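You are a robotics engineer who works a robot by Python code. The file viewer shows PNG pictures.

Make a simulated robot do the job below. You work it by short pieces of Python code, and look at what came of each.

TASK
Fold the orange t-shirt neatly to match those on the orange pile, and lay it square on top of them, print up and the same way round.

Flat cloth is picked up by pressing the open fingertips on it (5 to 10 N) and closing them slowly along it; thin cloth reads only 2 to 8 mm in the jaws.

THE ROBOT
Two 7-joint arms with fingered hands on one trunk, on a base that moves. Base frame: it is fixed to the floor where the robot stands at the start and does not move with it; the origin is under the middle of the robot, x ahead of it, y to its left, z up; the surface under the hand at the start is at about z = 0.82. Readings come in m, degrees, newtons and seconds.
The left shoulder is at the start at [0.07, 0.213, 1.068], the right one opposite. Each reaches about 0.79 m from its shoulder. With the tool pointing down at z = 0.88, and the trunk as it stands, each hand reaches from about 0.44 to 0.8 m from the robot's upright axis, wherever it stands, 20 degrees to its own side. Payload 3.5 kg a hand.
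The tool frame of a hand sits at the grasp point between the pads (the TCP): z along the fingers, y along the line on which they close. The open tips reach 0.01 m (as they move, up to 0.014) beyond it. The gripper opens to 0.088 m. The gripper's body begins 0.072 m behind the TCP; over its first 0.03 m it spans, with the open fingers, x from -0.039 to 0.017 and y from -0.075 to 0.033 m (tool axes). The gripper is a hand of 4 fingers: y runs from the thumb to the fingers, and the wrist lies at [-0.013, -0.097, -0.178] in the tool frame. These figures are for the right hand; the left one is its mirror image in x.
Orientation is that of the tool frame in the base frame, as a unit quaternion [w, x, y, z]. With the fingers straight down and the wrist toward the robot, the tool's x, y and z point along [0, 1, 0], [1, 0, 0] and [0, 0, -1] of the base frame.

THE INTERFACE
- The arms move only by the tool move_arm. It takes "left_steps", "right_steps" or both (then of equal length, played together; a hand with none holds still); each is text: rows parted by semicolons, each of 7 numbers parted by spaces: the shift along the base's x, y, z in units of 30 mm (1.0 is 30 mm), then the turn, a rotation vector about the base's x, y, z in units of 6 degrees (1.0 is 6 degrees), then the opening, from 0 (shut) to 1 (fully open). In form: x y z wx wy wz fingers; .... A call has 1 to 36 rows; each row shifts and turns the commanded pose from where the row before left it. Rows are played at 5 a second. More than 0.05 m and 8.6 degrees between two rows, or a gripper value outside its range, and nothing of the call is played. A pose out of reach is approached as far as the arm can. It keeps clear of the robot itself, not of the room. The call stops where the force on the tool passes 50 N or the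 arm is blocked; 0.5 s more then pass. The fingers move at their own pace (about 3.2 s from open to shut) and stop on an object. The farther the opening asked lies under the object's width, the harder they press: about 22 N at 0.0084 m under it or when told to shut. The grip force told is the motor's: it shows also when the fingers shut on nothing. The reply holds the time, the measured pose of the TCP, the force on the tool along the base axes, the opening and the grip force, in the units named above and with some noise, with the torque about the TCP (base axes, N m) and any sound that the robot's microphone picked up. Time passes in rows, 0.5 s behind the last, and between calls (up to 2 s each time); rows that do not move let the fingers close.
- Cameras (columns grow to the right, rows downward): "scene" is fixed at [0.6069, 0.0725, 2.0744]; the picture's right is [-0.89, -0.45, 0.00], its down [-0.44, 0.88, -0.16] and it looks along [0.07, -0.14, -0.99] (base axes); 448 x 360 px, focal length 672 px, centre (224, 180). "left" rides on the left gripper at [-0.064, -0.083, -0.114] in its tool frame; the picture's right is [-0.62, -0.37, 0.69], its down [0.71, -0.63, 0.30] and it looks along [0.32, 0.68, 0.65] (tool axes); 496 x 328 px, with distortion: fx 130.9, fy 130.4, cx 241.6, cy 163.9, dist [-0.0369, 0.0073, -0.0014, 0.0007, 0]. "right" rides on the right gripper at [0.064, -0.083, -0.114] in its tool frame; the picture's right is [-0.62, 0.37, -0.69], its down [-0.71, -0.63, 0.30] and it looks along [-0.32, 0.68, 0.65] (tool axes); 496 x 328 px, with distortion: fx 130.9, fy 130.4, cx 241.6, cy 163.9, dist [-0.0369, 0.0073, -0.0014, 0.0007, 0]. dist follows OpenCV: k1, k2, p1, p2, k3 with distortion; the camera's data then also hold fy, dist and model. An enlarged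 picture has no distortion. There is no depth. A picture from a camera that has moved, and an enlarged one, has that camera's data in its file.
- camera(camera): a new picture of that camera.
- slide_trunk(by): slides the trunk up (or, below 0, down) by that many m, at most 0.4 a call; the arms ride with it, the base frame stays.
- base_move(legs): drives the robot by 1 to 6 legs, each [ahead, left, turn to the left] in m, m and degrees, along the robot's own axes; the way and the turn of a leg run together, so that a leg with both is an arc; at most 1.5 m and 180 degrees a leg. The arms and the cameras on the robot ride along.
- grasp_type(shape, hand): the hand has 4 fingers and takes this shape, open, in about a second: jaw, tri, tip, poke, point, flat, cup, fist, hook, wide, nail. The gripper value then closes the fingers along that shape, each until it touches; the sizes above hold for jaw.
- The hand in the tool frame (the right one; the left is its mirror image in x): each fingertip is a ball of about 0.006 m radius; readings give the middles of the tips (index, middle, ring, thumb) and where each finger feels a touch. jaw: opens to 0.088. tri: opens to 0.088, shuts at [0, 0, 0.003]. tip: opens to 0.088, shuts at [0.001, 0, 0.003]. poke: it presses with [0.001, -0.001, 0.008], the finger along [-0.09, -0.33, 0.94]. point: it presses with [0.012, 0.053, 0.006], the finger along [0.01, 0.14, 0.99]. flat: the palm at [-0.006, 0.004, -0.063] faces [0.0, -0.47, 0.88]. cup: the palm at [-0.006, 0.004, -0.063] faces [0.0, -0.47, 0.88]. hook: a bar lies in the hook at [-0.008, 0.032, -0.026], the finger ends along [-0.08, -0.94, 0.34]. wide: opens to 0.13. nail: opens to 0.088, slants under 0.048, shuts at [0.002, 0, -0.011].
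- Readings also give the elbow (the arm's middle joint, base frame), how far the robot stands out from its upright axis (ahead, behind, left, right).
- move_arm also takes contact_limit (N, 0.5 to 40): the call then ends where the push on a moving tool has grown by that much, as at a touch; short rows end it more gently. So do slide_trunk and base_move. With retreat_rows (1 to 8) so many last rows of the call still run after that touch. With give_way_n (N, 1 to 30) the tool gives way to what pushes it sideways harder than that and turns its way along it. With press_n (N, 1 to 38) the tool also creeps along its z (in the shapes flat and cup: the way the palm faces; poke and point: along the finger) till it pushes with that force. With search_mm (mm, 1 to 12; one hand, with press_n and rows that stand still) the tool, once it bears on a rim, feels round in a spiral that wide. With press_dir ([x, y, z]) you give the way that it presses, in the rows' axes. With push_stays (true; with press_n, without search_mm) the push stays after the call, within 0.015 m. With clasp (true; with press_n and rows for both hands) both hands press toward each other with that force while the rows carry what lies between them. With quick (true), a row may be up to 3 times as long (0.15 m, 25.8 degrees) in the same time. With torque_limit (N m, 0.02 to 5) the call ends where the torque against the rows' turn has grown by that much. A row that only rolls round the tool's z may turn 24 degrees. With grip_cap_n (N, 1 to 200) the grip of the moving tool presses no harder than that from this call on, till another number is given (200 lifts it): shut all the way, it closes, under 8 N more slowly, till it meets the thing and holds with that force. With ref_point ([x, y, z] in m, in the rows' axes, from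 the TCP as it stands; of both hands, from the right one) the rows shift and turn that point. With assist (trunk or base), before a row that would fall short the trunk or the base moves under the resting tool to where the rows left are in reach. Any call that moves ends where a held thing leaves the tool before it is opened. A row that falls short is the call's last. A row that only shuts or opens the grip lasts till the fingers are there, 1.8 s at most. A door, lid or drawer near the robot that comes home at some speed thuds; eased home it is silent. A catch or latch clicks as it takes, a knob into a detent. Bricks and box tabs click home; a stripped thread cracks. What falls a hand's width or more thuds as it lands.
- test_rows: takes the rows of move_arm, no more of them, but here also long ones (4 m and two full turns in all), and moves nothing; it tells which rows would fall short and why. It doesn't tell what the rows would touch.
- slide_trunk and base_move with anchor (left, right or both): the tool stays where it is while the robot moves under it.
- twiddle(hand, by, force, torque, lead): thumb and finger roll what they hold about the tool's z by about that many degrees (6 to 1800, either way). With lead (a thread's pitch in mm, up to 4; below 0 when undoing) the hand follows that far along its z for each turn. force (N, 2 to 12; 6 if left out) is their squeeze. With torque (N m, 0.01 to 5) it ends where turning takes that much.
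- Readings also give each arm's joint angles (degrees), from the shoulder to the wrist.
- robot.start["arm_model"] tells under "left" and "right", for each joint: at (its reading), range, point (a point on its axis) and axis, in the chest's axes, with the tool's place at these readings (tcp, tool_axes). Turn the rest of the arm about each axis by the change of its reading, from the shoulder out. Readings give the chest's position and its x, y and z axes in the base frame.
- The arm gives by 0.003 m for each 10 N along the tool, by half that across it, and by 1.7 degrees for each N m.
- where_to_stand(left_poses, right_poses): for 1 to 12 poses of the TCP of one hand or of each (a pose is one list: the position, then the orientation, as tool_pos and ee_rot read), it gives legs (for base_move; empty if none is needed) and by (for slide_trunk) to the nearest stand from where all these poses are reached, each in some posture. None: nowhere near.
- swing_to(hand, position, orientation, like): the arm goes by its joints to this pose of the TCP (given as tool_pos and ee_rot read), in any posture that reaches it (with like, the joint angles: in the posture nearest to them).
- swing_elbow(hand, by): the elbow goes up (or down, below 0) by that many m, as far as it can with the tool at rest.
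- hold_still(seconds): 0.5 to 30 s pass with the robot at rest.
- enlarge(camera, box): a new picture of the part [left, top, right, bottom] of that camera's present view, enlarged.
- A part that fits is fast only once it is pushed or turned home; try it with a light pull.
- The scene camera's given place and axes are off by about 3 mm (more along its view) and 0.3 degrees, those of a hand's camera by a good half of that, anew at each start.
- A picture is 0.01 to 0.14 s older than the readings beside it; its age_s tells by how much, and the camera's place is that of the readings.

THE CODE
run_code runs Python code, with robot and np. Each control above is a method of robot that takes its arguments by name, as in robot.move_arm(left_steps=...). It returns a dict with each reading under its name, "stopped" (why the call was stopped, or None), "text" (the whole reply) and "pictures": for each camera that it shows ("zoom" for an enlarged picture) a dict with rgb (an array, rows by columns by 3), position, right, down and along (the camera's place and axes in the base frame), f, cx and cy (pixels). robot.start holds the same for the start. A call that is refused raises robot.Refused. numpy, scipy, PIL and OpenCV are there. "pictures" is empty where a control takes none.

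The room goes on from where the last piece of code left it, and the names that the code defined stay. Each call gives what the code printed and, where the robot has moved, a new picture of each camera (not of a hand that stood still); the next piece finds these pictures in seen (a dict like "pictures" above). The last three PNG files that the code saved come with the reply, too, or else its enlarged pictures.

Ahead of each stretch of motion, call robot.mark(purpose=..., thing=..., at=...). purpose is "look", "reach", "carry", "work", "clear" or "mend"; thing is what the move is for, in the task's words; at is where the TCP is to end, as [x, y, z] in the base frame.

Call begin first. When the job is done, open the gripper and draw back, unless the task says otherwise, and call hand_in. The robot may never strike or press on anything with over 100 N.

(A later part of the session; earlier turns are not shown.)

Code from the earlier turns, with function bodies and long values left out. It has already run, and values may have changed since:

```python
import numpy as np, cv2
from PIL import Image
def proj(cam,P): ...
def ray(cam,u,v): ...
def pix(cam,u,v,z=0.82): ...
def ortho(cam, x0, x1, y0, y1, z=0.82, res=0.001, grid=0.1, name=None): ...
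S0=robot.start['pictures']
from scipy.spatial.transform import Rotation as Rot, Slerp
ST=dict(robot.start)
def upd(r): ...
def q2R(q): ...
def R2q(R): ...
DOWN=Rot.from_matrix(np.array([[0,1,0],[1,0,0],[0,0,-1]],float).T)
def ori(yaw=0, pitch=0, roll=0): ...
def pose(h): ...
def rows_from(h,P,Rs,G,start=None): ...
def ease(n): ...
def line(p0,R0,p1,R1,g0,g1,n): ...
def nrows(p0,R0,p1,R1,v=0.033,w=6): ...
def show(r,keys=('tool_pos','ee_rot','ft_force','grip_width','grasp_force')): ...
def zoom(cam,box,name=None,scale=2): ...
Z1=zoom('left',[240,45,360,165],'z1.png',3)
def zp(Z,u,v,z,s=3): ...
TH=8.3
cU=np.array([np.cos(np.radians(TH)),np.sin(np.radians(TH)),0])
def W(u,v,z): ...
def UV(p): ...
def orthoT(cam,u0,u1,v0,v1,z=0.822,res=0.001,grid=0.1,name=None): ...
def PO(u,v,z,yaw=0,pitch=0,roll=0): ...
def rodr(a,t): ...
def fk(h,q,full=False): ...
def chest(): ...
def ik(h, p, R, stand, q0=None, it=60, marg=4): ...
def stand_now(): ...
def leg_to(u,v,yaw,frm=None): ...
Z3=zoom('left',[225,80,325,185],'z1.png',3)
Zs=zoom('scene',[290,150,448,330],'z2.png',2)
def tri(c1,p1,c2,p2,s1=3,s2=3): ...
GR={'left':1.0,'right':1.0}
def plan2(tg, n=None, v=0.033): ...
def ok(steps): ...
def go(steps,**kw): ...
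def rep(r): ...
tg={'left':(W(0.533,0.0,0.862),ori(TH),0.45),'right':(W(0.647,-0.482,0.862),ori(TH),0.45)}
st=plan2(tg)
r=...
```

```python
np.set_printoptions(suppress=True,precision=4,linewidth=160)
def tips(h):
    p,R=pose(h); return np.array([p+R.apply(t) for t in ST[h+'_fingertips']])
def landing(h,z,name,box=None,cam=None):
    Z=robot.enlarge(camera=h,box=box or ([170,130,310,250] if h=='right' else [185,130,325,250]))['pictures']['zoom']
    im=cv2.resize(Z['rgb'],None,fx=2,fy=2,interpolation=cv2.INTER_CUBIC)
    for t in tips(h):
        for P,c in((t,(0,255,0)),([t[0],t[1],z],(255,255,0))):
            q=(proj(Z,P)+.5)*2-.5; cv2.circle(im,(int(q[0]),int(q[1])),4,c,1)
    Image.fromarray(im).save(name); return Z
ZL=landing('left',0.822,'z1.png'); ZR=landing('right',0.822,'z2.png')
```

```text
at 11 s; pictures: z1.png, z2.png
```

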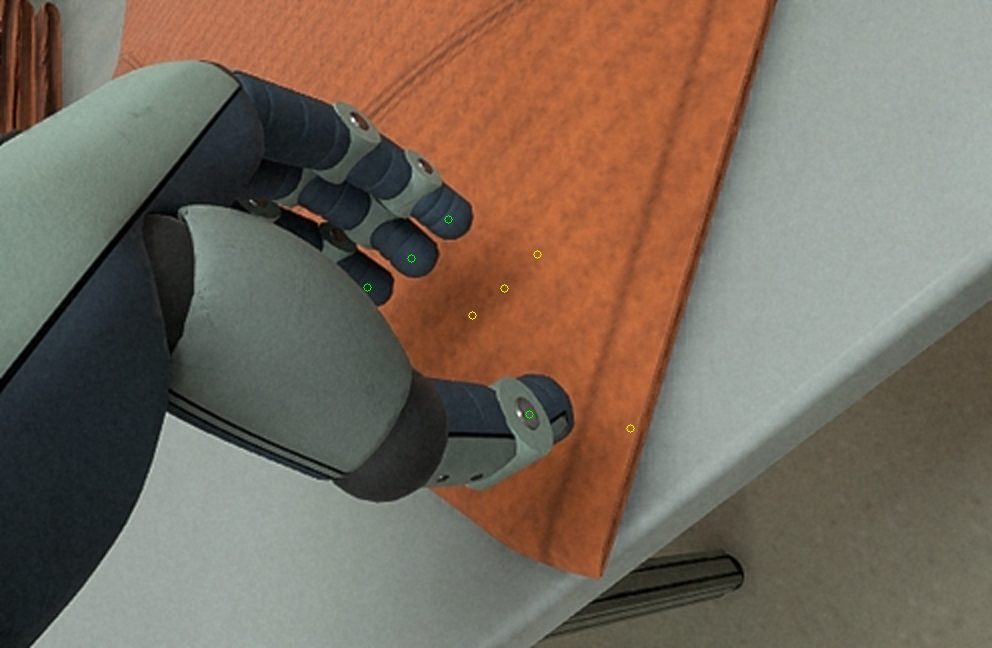

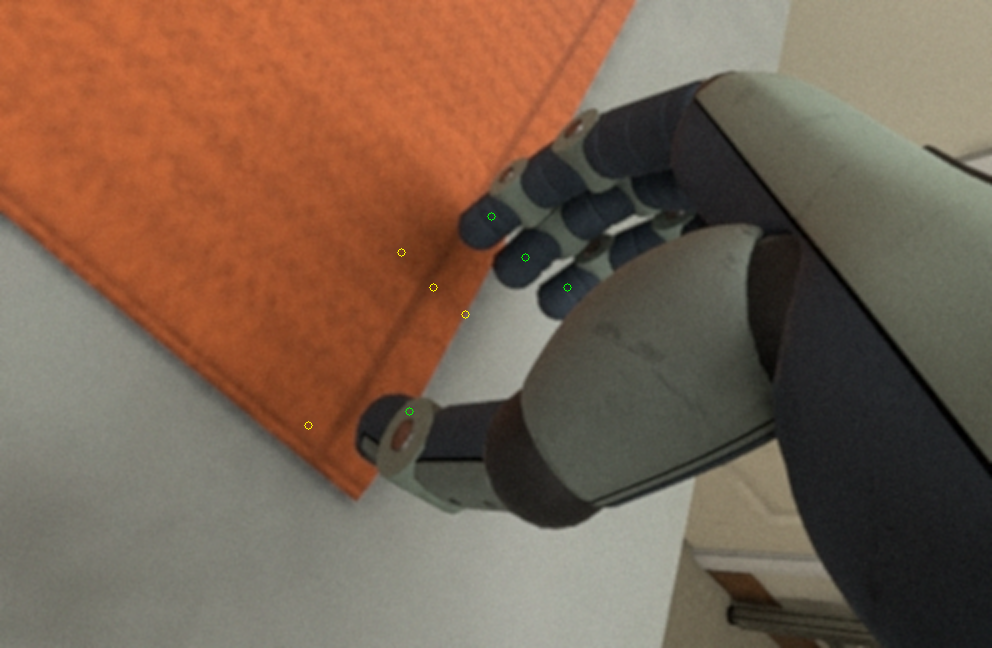

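```python
tg={'left':(W(0.535,0.0,0.826),ori(TH),0.45),'right':(W(0.647,-0.482,0.826),ori(TH),0.45)}
st=plan2(tg,n=7)
r=go(st,contact_limit=3); print(r['text'])
```

```text
t 13.0 stopped: stopped in row 7 (right hand): the force on the tool changed by as much as was asked; the commanded pose now lies on the row's line, as far along as the tool got
  left [0.5346 0.0006 0.831 ] yaw/roll/pitch [-0.  -0.   0.3] F [0.3, 0.2, 0.9] w 0.0396 gf 0.1
  right [ 0.6467 -0.4822  0.8326] yaw/roll/pitch [-0.  -0.   0.2] F [0.5, 0.3, 1.1] w 0.0401 gf 0.0
   ["left joints allow a turn about the tool's z of: [190.0, 0.0]", "right joints allow a turn about the tool's z of: [210.0, -210.0]", "stopped in row 7 (right hand): the force on the tool changed by as much as was asked; the commanded pose now lies on the row's line, as far along as the tool got"]
time: 13.0
left_tool_pos: [0.5289, 0.0778, 0.831]
left_ee_rot: [0.002, 0.654, 0.756, 0.002]
left_ft_force: [0.3, 0.2, 0.9]
left_wrist_torque: [0.01, 0.03, -0.01]
left_grip_width: 0.0396
left_grasp_force: 0.1
left_shape: jaw
left_fingertips: [[-0.0052, 0.0261, 0.0043], [0.0091, 0.0257, 0.0033], [0.023, 0.0272, 0.0001], [0.0001, -0.0271, 0.0021]]
left_joint angles: [119.1, 69.3, 22.2, 138.4, 22.2, 49.3, -52.9]
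left_elbow: [0.314, 0.2651, 1.199]
right_tool_pos: [0.7095, -0.3838, 0.8326]
right_ee_rot: [0.001, 0.654, 0.756, 0.001]
right_ft_force: [0.5, 0.3, 1.1]
right_wrist_torque: [-0.02, 0.03, -0.01]
right_grip_width: 0.0401
right_grasp_force: 0.0
right_shape: jaw
right_fingertips: [[0.005, 0.0262, 0.0028], [-0.0097, 0.0253, 0.0028], [-0.0231, 0.027, -0.0002], [0.0, -0.0268, 0.0013]]
right_joint angles: [111.9, 39.8, 35.1, 118.2, 31.2, 36.7, -26.4]
right_elbow: [0.554, -0.5831, 1.2331]
left joints allow a turn about the tool's z of: [190.0, 0.0]
right joints allow a turn about the tool's z of: [210.0, -210.0]
trunk travel left (down, up): [-0.73, 0.11]
robot x, y, heading: [0.2033, -0.2376, 8.2]
stands out: [0.53, 0.26, 0.56, 0.46]
chest position: [0.205, -0.2406, 1.1669]
chest axes: [[0.9897, 0.1431, -0.0024], [-0.1431, 0.9897, -0.0004], [0.0023, 0.0008, 1.0]]
stopped in row 7 (right hand): the force on the tool changed by as much as was asked; the commanded pose now lies on the row's line, as far along as the tool got
at 13 s; pictures: scene, right, left
```

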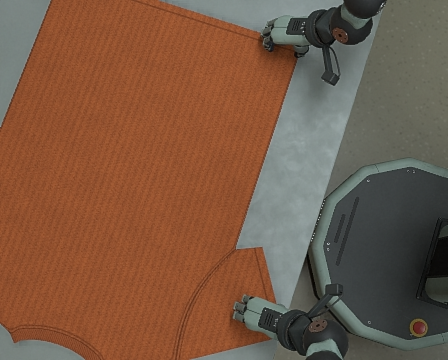

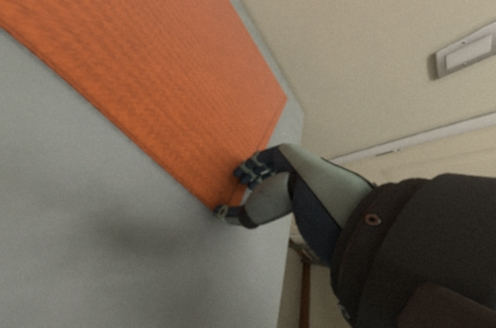

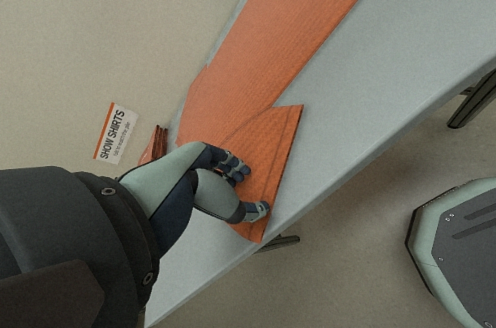

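```python
def pinch_rows(h,shift,g0,n=12,pre=4,post=3):
    d=np.array(shift)/n/0.03; rows=[f'0 0 0 0 0 0 {g0:.3f}']*pre
    rows+=[f'{d[0]:.4f} {d[1]:.4f} {d[2]:.4f} 0 0 0 {g0*(1-(i+1)/n):.3f}' for i in range(n)]
    rows+=['0 0 0 0 0 0 0']*post
    return '; '.join(rows)
robot.mark(purpose='work',thing='pinch the near sleeve and hem corner of the orange t-shirt',at=W(0.552,0,0.83).tolist())
st={h+'_steps':pinch_rows(h,0.017*cU,0.45) for h in('left','right')}
r=go(st,press_n=7); print(ST['left_fingertips'],ST['right_fingertips'])
ZL=landing('left',0.822,'z1.png'); ZR=landing('right',0.822,'z2.png')
```

```text
t 17.3 stopped: None
  left [ 0.5518 -0.0007  0.8294] yaw/roll/pitch [-0.  -0.3  0.7] F [-0.3, -1.0, 6.6] w 0.0048 gf 22.3
  right [ 0.6636 -0.481   0.8313] yaw/roll/pitch [0.1 0.1 0.2] F [-0.7, -0.7, 9.3] w 0.005 gf 22.3
   ["left joints allow a turn about the tool's z of: [190.0, 0.0]", "right joints allow a turn about the tool's z of: [220.0, -220.0]"]
[[-0.0023, 0.0087, 0.003], [0.0086, 0.0058, 0.0007], [0.0229, 0.0045, 0.0006], [0.0011, -0.0032, 0.0004]] [[0.0029, 0.0073, 0.0022], [-0.0088, 0.0062, 0.0022], [-0.0232, 0.0026, 0.0], [-0.0006, -0.0029, 0.0]]
at 18 s; pictures: scene, right, left, z1.png, z2.png
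```

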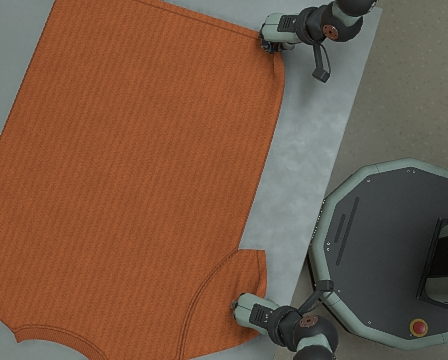

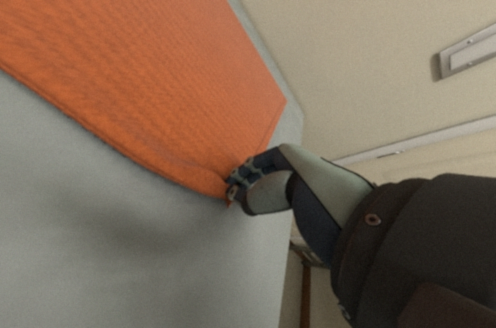

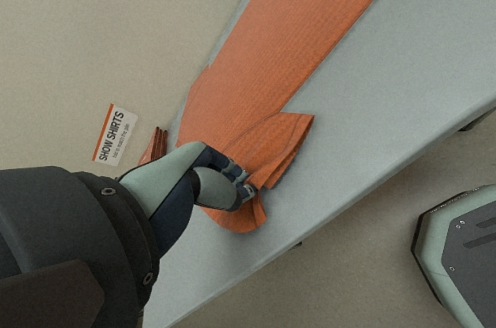

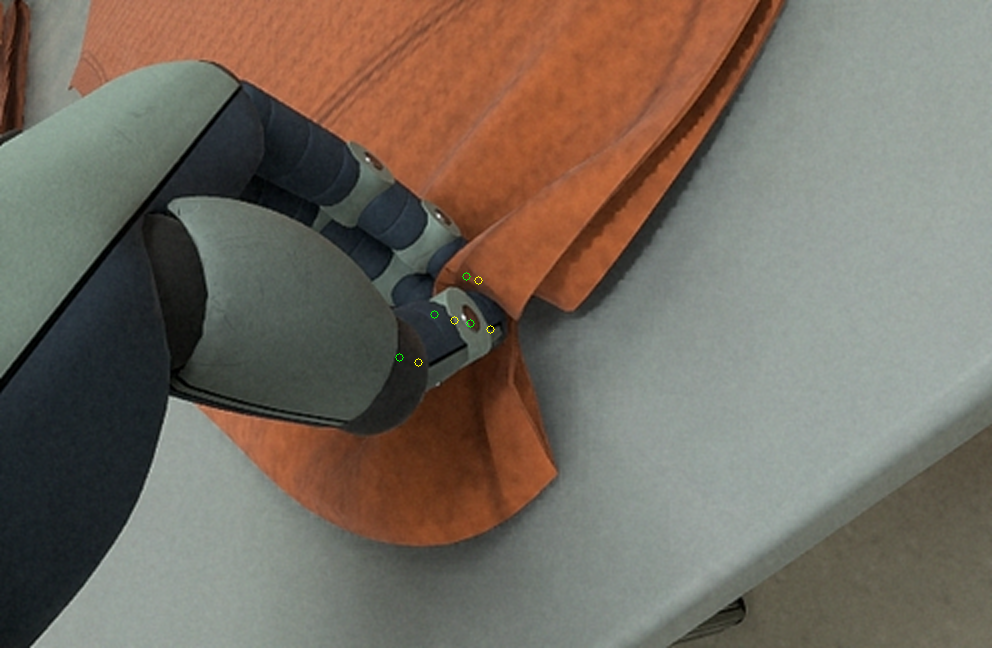

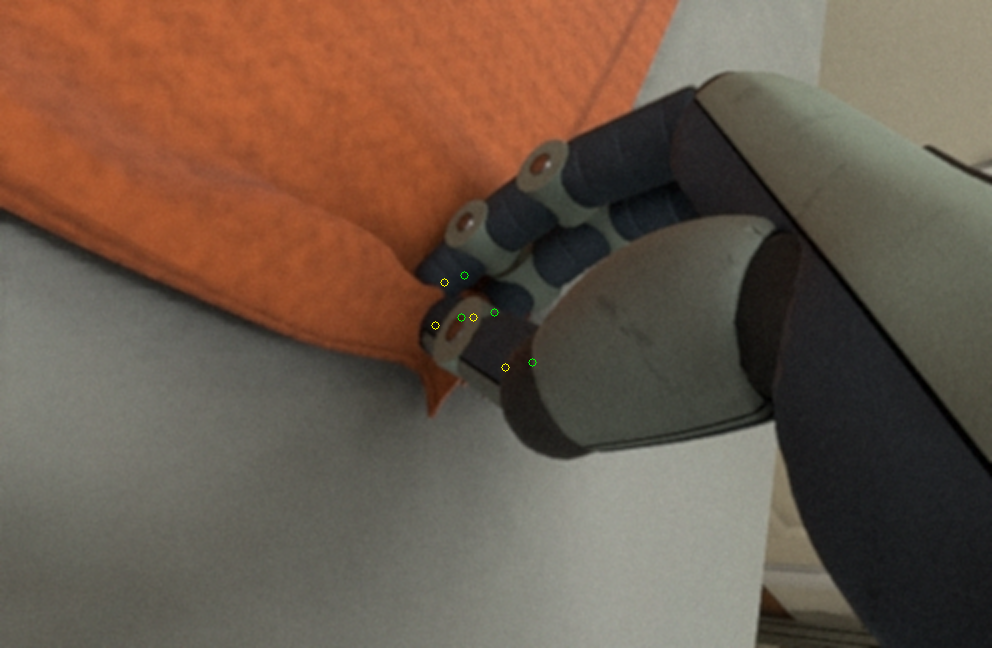

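```python
def mask_or(im):
    f=im.astype(float); return (f[...,0]-f[...,2])/(f.sum(-1)+1)
def edges_u(cam,vs,u0=0.45,u1=1.3,z=0.823):
    out=[]
    us=np.arange(u0,u1,0.0005)
    for v in vs:
        uv=proj(cam,np.array([W(u,v,z) for u in us])).astype(np.float32)
        ins=(uv[:,0]>1)&(uv[:,0]<cam['rgb'].shape[1]-2)&(uv[:,1]>1)&(uv[:,1]<cam['rgb'].shape[0]-2)
        m=mask_or(cv2.remap(cam['rgb'],uv[None,:,0],uv[None,:,1],cv2.INTER_LINEAR))[0]>0.17
        ch=[(round(float(us[i]),4),'in' if m[i+1] else 'out') for i in np.nonzero(m[1:]!=m[:-1])[0] if ins[i] and ins[i+1]]
        print(f'v={v:.3f}',ch)
def edges_v(cam,us,v0=-0.65,v1=0.35,z=0.823):
    vs=np.arange(v0,v1,0.0005)
    for u in us:
        uv=proj(cam,np.array([W(u,v,z) for v in vs])).astype(np.float32)
        ins=(uv[:,0]>1)&(uv[:,0]<cam['rgb'].shape[1]-2)&(uv[:,1]>1)&(uv[:,1]<cam['rgb'].shape[0]-2)
        m=mask_or(cv2.remap(cam['rgb'],uv[None,:,0],uv[None,:,1],cv2.INTER_LINEAR))[0]>0.17
        print(f'u={u:.3f}',[(round(float(vs[i]),4),'in' if m[i+1] else 'out') for i in np.nonzero(m[1:]!=m[:-1])[0] if ins[i] and ins[i+1]])
sc=robot.camera(camera='scene')['pictures']['scene']
edges_u(S0['scene'],[-0.44,-0.3,-0.2,-0.13]); edges_u(sc,[-0.44,-0.3,-0.2,-0.13])
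orthoT(sc,0.42,1.25,-0.65,0.3,name='o_s.png')
```

```text
v=-0.440 [(0.616, 'in'), (1.113, 'out')]
v=-0.300 [(0.616, 'in'), (1.113, 'out')]
v=-0.200 [(0.6165, 'in'), (1.1135, 'out')]
v=-0.130 [(0.6165, 'in')]
v=-0.440 [(0.628, 'in'), (1.106, 'out')]
v=-0.300 [(0.614, 'in'), (1.107, 'out')]
v=-0.200 [(0.612, 'in'), (1.108, 'out')]
v=-0.130 [(0.612, 'in')]
at 18 s; pictures: o_s.png
```

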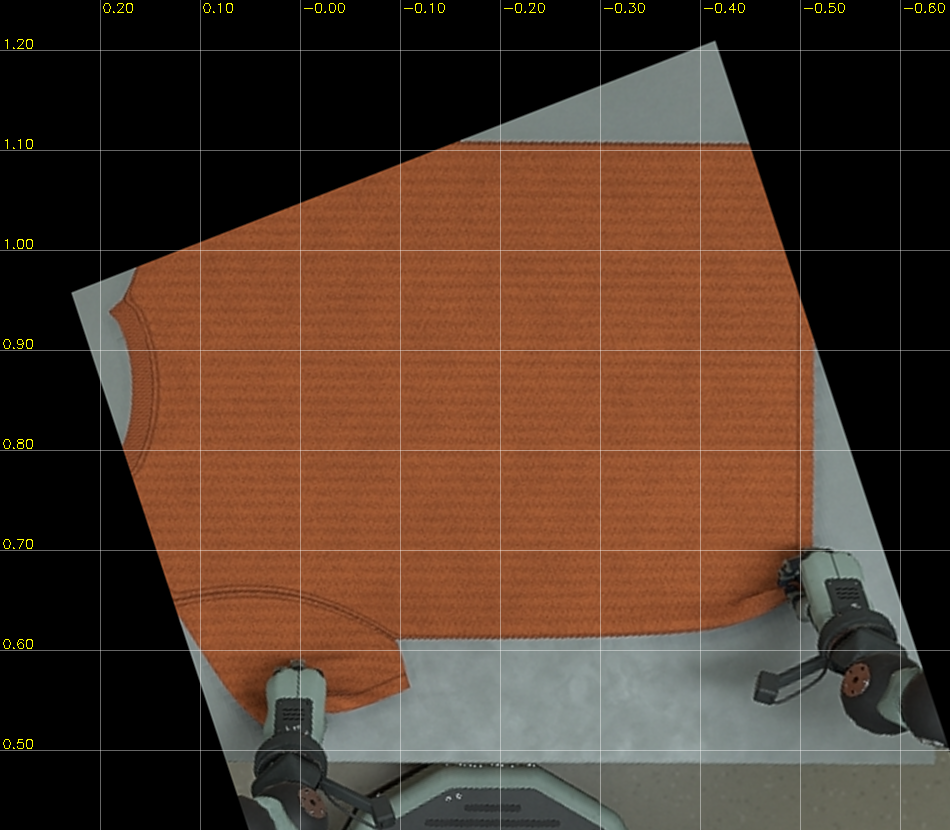

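```python
def arc(h,p1,height,n,R1=None,g=0.0,skew=0.0):
    p0,R0=pose(h); s=ease(n); a=np.pi*s; R1=R0 if R1 is None else R1
    sl=Slerp([0,1],Rot.concatenate([R0,R1]))
    f=(1-np.cos(a))/2
    P=[p0+(p1-p0)*ff+np.array([0,0,height*np.sin(aa)]) for ff,aa in zip(f,a)]
    return rows_from(h,P,[sl(min(x,1)) for x in s],[g]*n)
st={'left_steps':arc('left',W(0.872,0.0,0.848),0.115,18,ori(TH)),'right_steps':arc('right',W(0.766,-0.482,0.845),0.04,18,ori(TH))}
if ok(st):
    robot.mark(purpose='work',thing='fold the near side of the orange t-shirt in',at=W(0.872,0,0.848).tolist())
    r=go(st)
    sc=r['pictures']['scene']; orthoT(sc,0.42,1.25,-0.65,0.3,name='o_s.png')
    ZL=zoom('left',[185,60,400,270],'z1.png'); ZR=zoom('right',[90,60,310,270],'z2.png')
```

```text
t 22.0 stopped: None
  left [0.8723 0.0016 0.845 ] yaw/roll/pitch [-0.2  0.3 -0.4] F [0.2, 0.2, 0.3] w 0.0019 gf 22.1
  right [ 0.766  -0.4837  0.8413] yaw/roll/pitch [-0.   0.2  0. ] F [0.3, 0.4, 0.8] w 0.0019 gf 22.1
   ["left joints allow a turn about the tool's z of: [30.0, -40.0]", "right joints allow a turn about the tool's z of: [80.0, -100.0]"]
Traceback (most recent call last):
  File "code19", line 12, in <module>
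    sc=r['pictures']['scene']; orthoT(sc,0.42,1.25,-0.65,0.3,name='o_s.png')
       ~~~~~~~~~~~~~^^^^^^^^^
KeyError: 'scene'
at 22 s; pictures: scene, right, left
```

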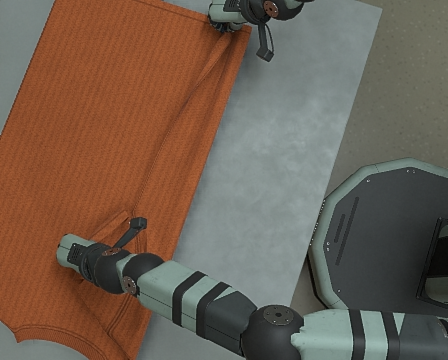

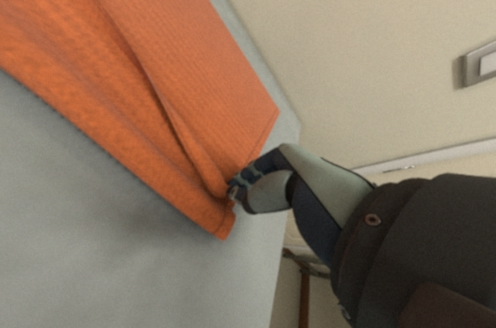

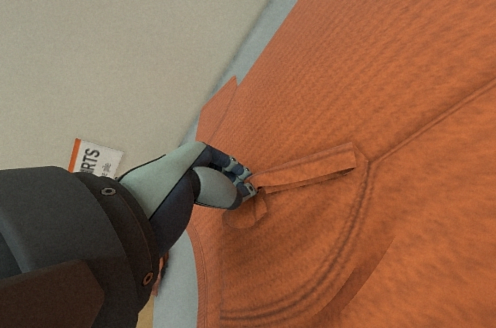

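```python
def scene(): return robot.camera(camera='scene')['pictures']['scene']
sc=scene(); orthoT(sc,0.42,1.25,-0.65,0.3,name='o_s.png')
edges_u(sc,[-0.5,-0.44,-0.3,-0.2,-0.13,0.0,0.1,0.14],z=0.826)
ZL=zoom('left',[185,60,400,270],'z1.png'); ZR=zoom('right',[90,60,310,270],'z2.png')
```

```text
v=-0.500 [(0.718, 'in'), (0.7465, 'out'), (0.7995, 'in')]
v=-0.440 [(0.717, 'in'), (1.1045, 'out')]
v=-0.300 [(0.719, 'in'), (1.1055, 'out')]
v=-0.200 [(0.7205, 'in'), (1.1065, 'out')]
v=-0.130 [(0.721, 'in')]
v=0.000 [(0.9275, 'in')]
v=0.100 [(0.724, 'in')]
v=0.140 [(0.7245, 'in')]
at 22 s; pictures: o_s.png, z1.png, z2.png
```

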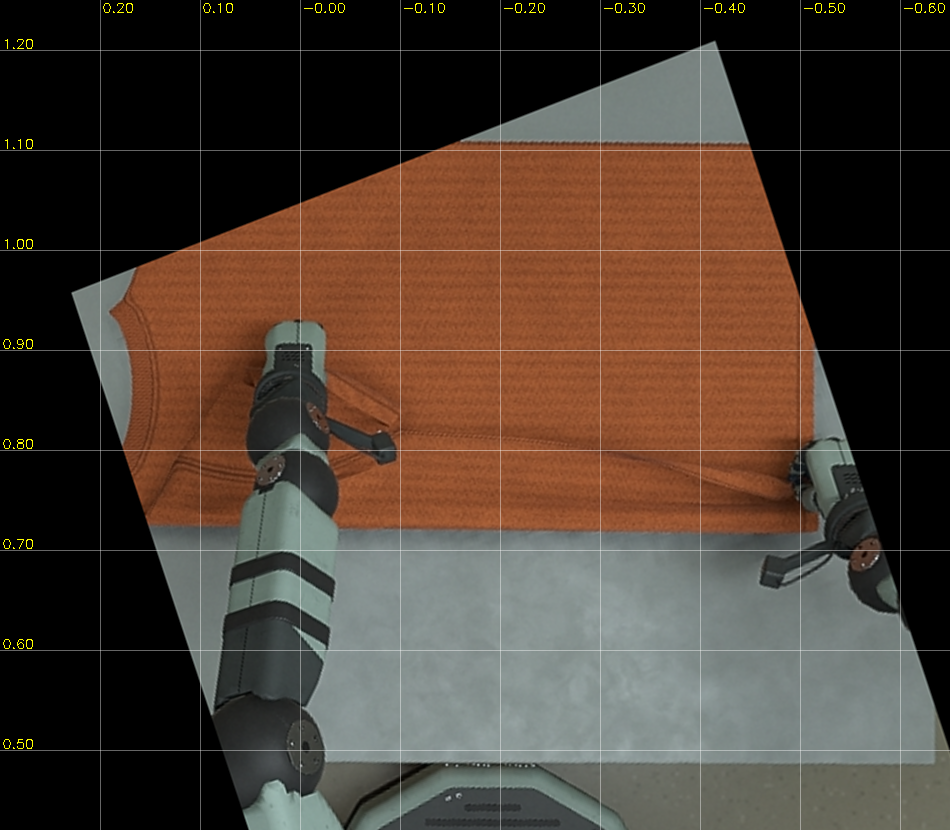

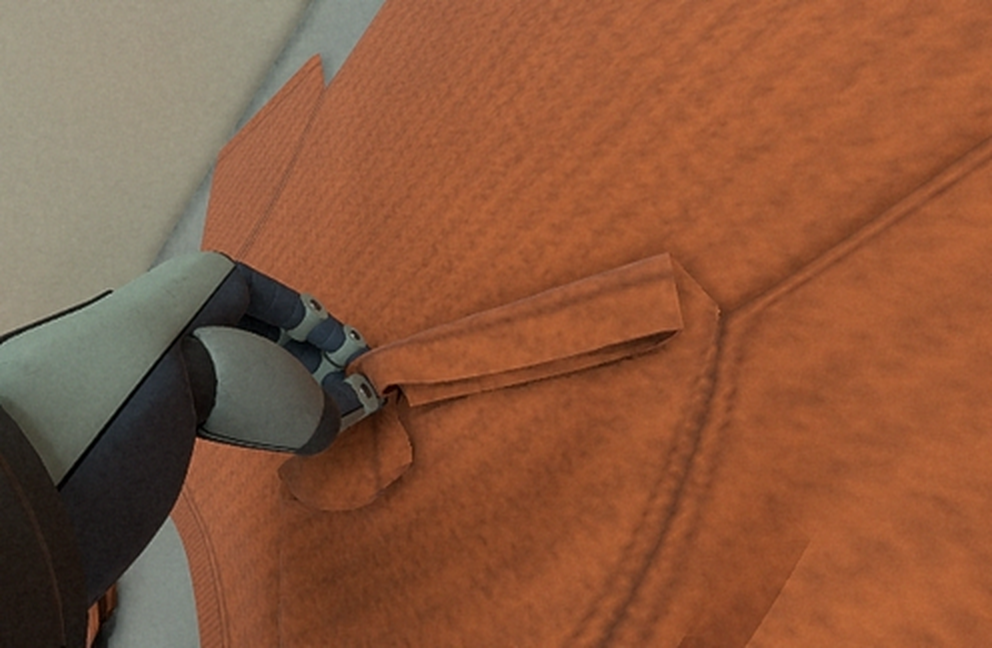

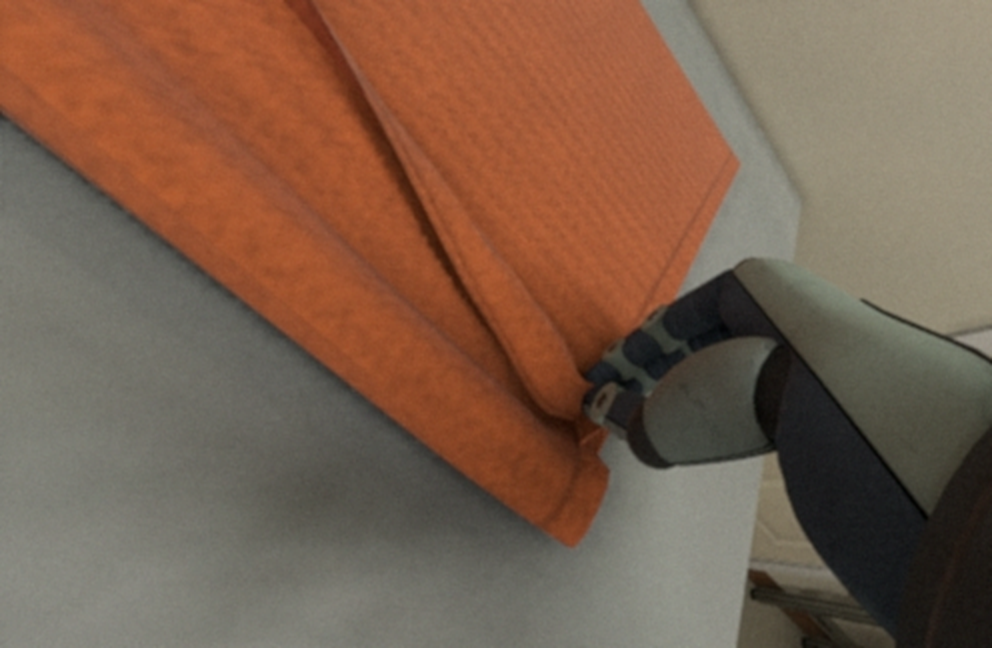

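```python
tg={'left':(W(0.888,0.0,0.846),ori(TH,8),0.4),'right':(W(0.782,-0.483,0.843),ori(TH,8),0.4)}
st=plan2(tg,n=7)
if ok(st):
    robot.mark(purpose='clear',thing='the near flap of the orange t-shirt',at=tg['left'][0].tolist())
    r=go(st)
    sc=scene(); orthoT(sc,0.42,1.25,-0.65,0.3,name='o_s.png')
    ZL=zoom('left',[185,60,400,270],'z1.png'); ZR=zoom('right',[90,60,310,270],'z2.png')
```

```text
t 24.1 stopped: None
  left [0.887  0.0001 0.8453] yaw/roll/pitch [-0.3 -0.3  7.9] F [-0.1, 0.0, -0.2] w 0.0322 gf 0.1
  right [ 0.782  -0.483   0.8426] yaw/roll/pitch [-0.  -0.3  7.9] F [0.7, 0.3, 0.7] w 0.0314 gf 0.0
   ["left joints allow a turn about the tool's z of: [30.0, -40.0]", "right joints allow a turn about the tool's z of: [80.0, -110.0]"]
at 25 s; pictures: scene, right, left, o_s.png, z1.png, z2.png
```

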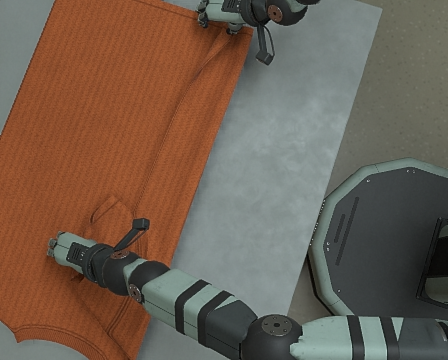

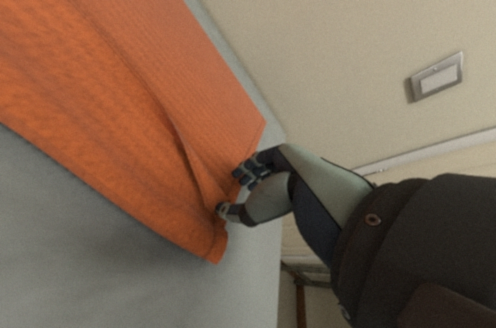

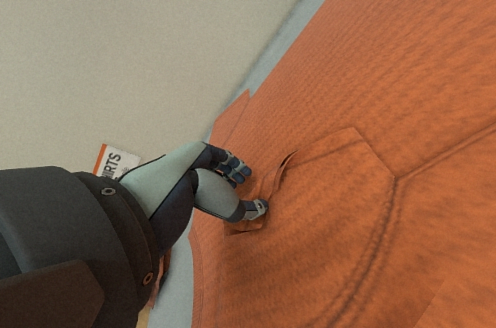

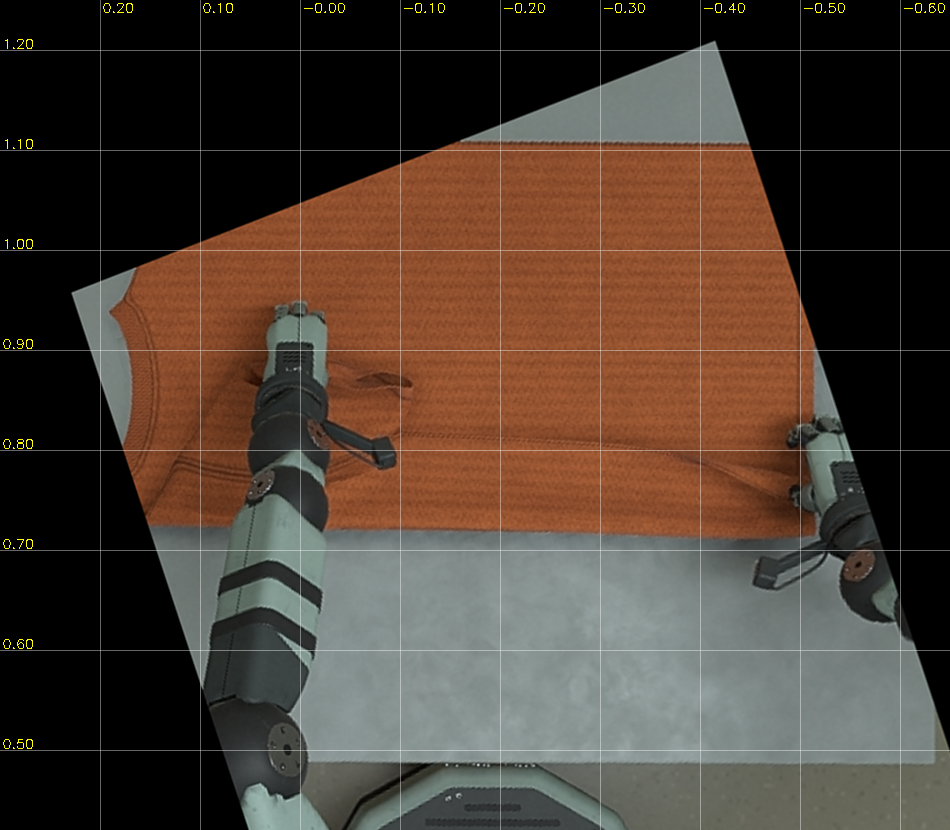

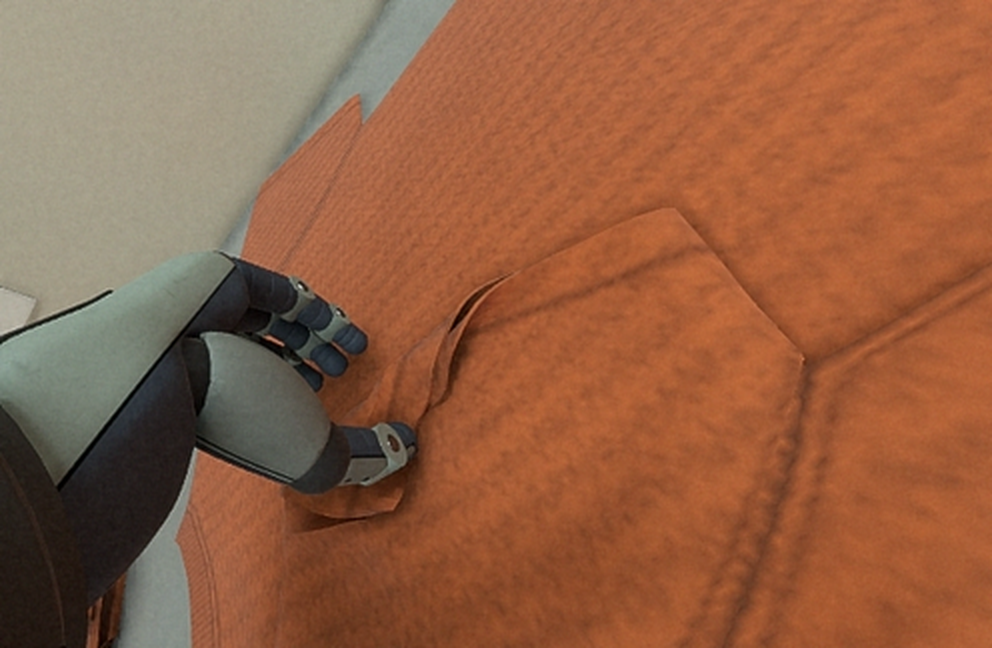

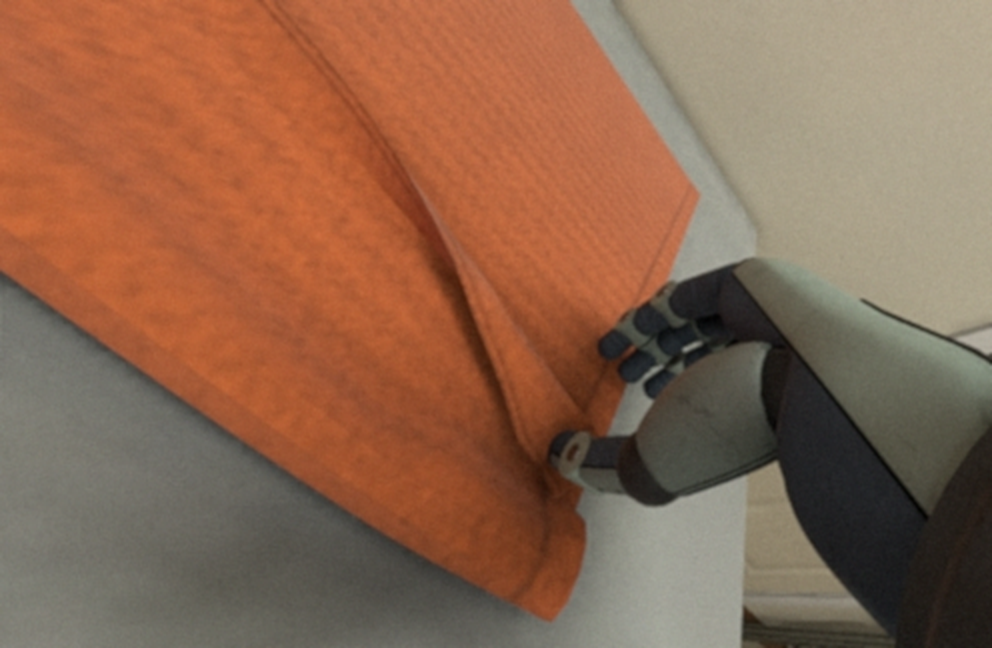

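```python
from scipy.interpolate import PchipInterpolator
def via(h,way,n=None):
    # way: list of (row index, (u,v,z), (yaw,pitch,roll), g); smooth path from the present pose
    p0,R0=pose(h); e=(Rot.from_euler('z',-TH,degrees=True)*R0*DOWN.inv()).as_euler('ZXY',degrees=True)
    T=[0]+[w[0] for w in way]
    X=[[*UV(p0),e[0],-e[2],e[1],GR[h]]]+[[*w[1],*(list(w[2])+[0,0])[:3],w[3]] for w in way]
    T=[-1]+T+[T[-1]+1]; X=[X[0]]+X+[X[-1]]
    f=PchipInterpolator(T,np.array(X,float)); Y=f(np.arange(1,T[-2]+1))
    return rows_from(h,[W(*y[:3]) for y in Y],[ori(TH+y[3],y[4],y[5]) for y in Y],np.clip(Y[:,6],0,1))
st={'left_steps':via('left',[(6,(0.937,0.0,0.849),(0,24),0.4),(9,(0.935,0.0,0.885),(0,24),0.4),(13,(0.87,0.0,0.92),(0,4),0.4)]),
    'right_steps':via('right',[(6,(0.838,-0.483,0.845),(0,18),0.4),(9,(0.845,-0.483,0.88),(0,18),0.4),(13,(0.79,-0.483,0.92),(0,4),0.4)])}
if ok(st):
    robot.mark(purpose='work',thing='smooth the near flap of the orange t-shirt',at=W(0.87,0,0.92).tolist())
    r=go(st)
    sc=scene(); orthoT(sc,0.42,1.25,-0.65,0.3,name='o_s.png')
    edges_u(sc,[-0.5,-0.44,-0.3,-0.2,-0.13,0.1,0.14],z=0.826)
    ZL=zoom('left',[185,60,400,270],'z1.png'); ZR=zoom('right',[90,60,310,270],'z2.png')
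```

```text
t 27.9 stopped: None
  left [0.87   0.0004 0.9204] yaw/roll/pitch [0.3 0.2 4.2] F [0.0, 0.4, -0.2] w 0.0343 gf 0.0
  right [ 0.79   -0.4828  0.9198] yaw/roll/pitch [-0.   0.2  3.9] F [0.4, 0.4, 0.3] w 0.0346 gf 0.0
   ["left joints allow a turn about the tool's z of: [50.0, -50.0]", "right joints allow a turn about the tool's z of: [80.0, -100.0]"]
v=-0.500 [(0.756, 'in')]
v=-0.440 [(0.7445, 'in'), (1.105, 'out')]
v=-0.300 [(0.731, 'in'), (1.107, 'out')]
v=-0.200 [(0.726, 'in'), (1.1075, 'out')]
v=-0.130 [(0.7245, 'in')]
v=0.100 [(0.7225, 'in')]
v=0.140 [(0.7225, 'in')]
at 28 s; pictures: scene, right, left, o_s.png, z1.png, z2.png
```

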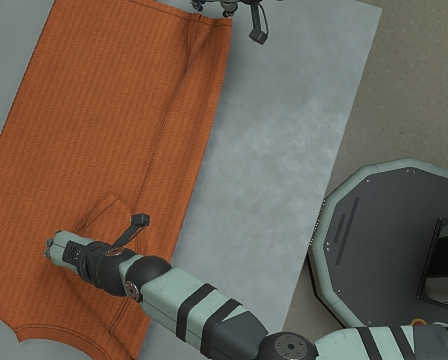

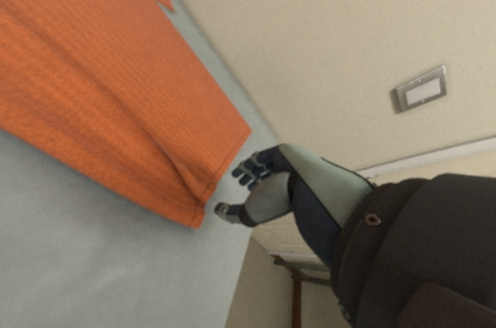

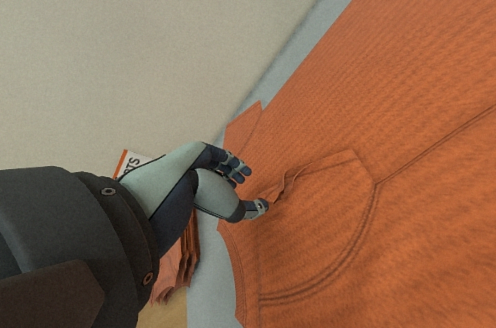

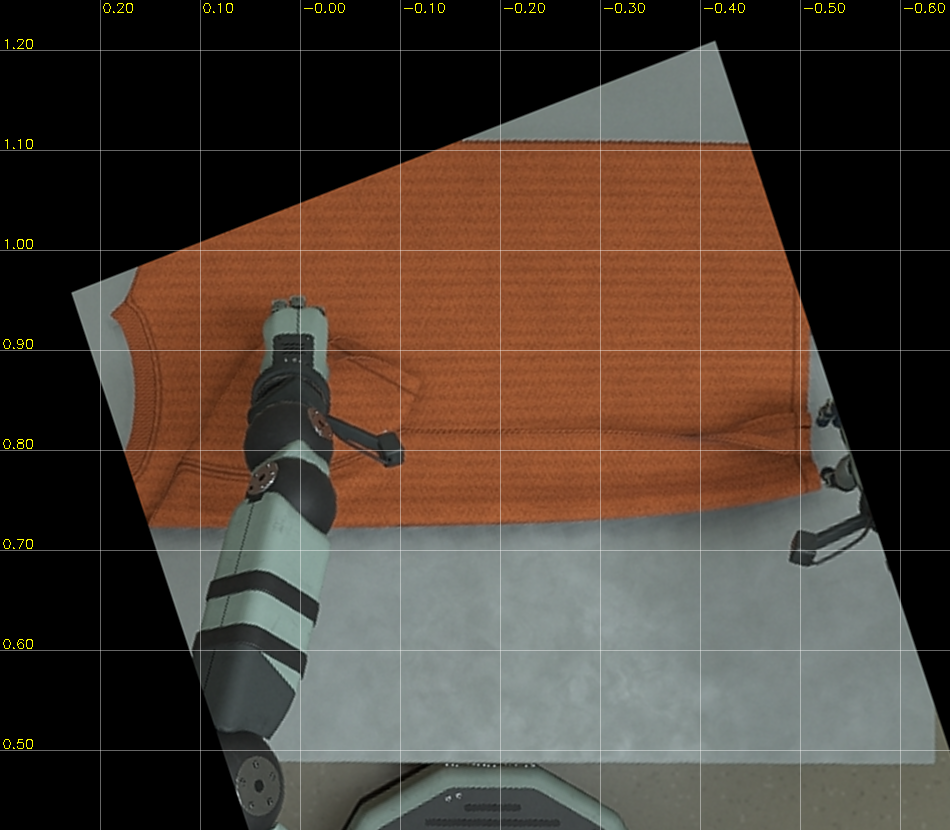

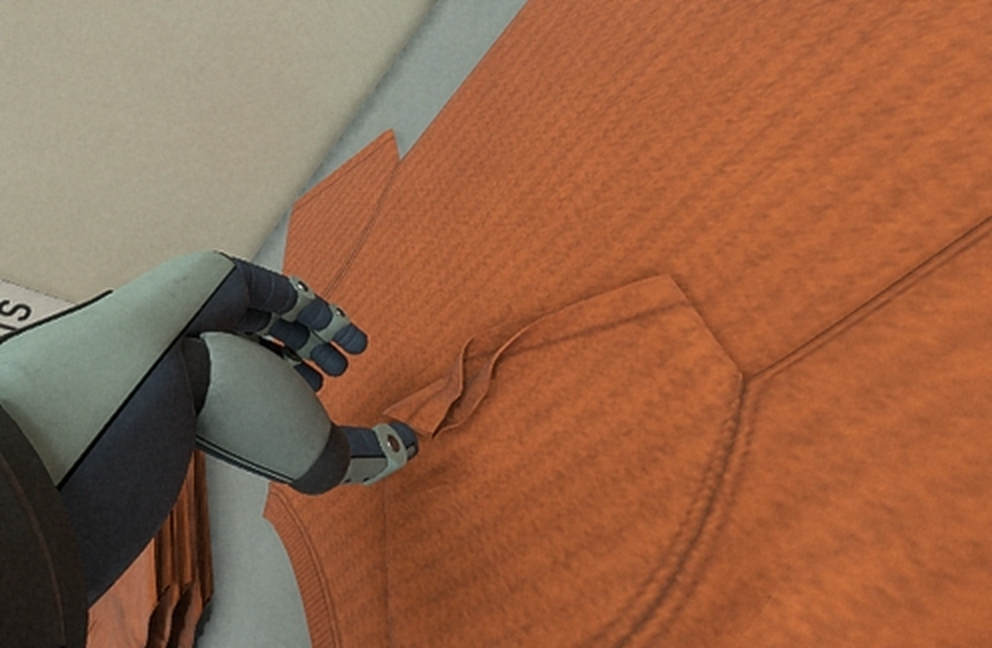

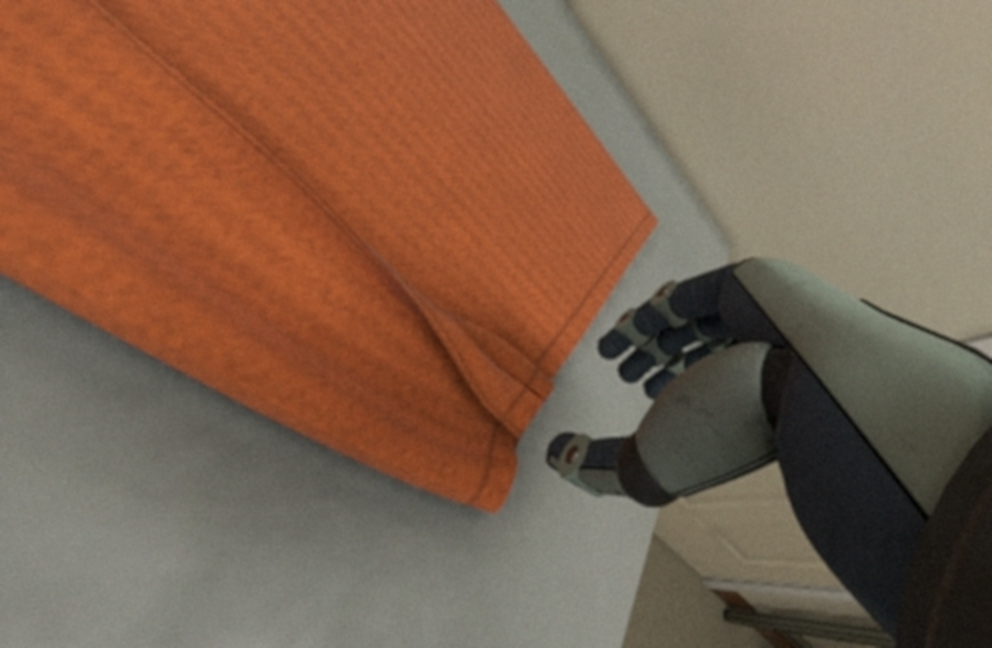

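```python
Zs=zoom('scene',[150,0,250,80],'z1.png',3)
ZR=zoom('right',[160,160,240,240],'z2.png',3)
ZL=zoom('left',[245,150,335,225],'z3.png',3)
```

```text
at 28 s; pictures: z1.png, z2.png, z3.png
```

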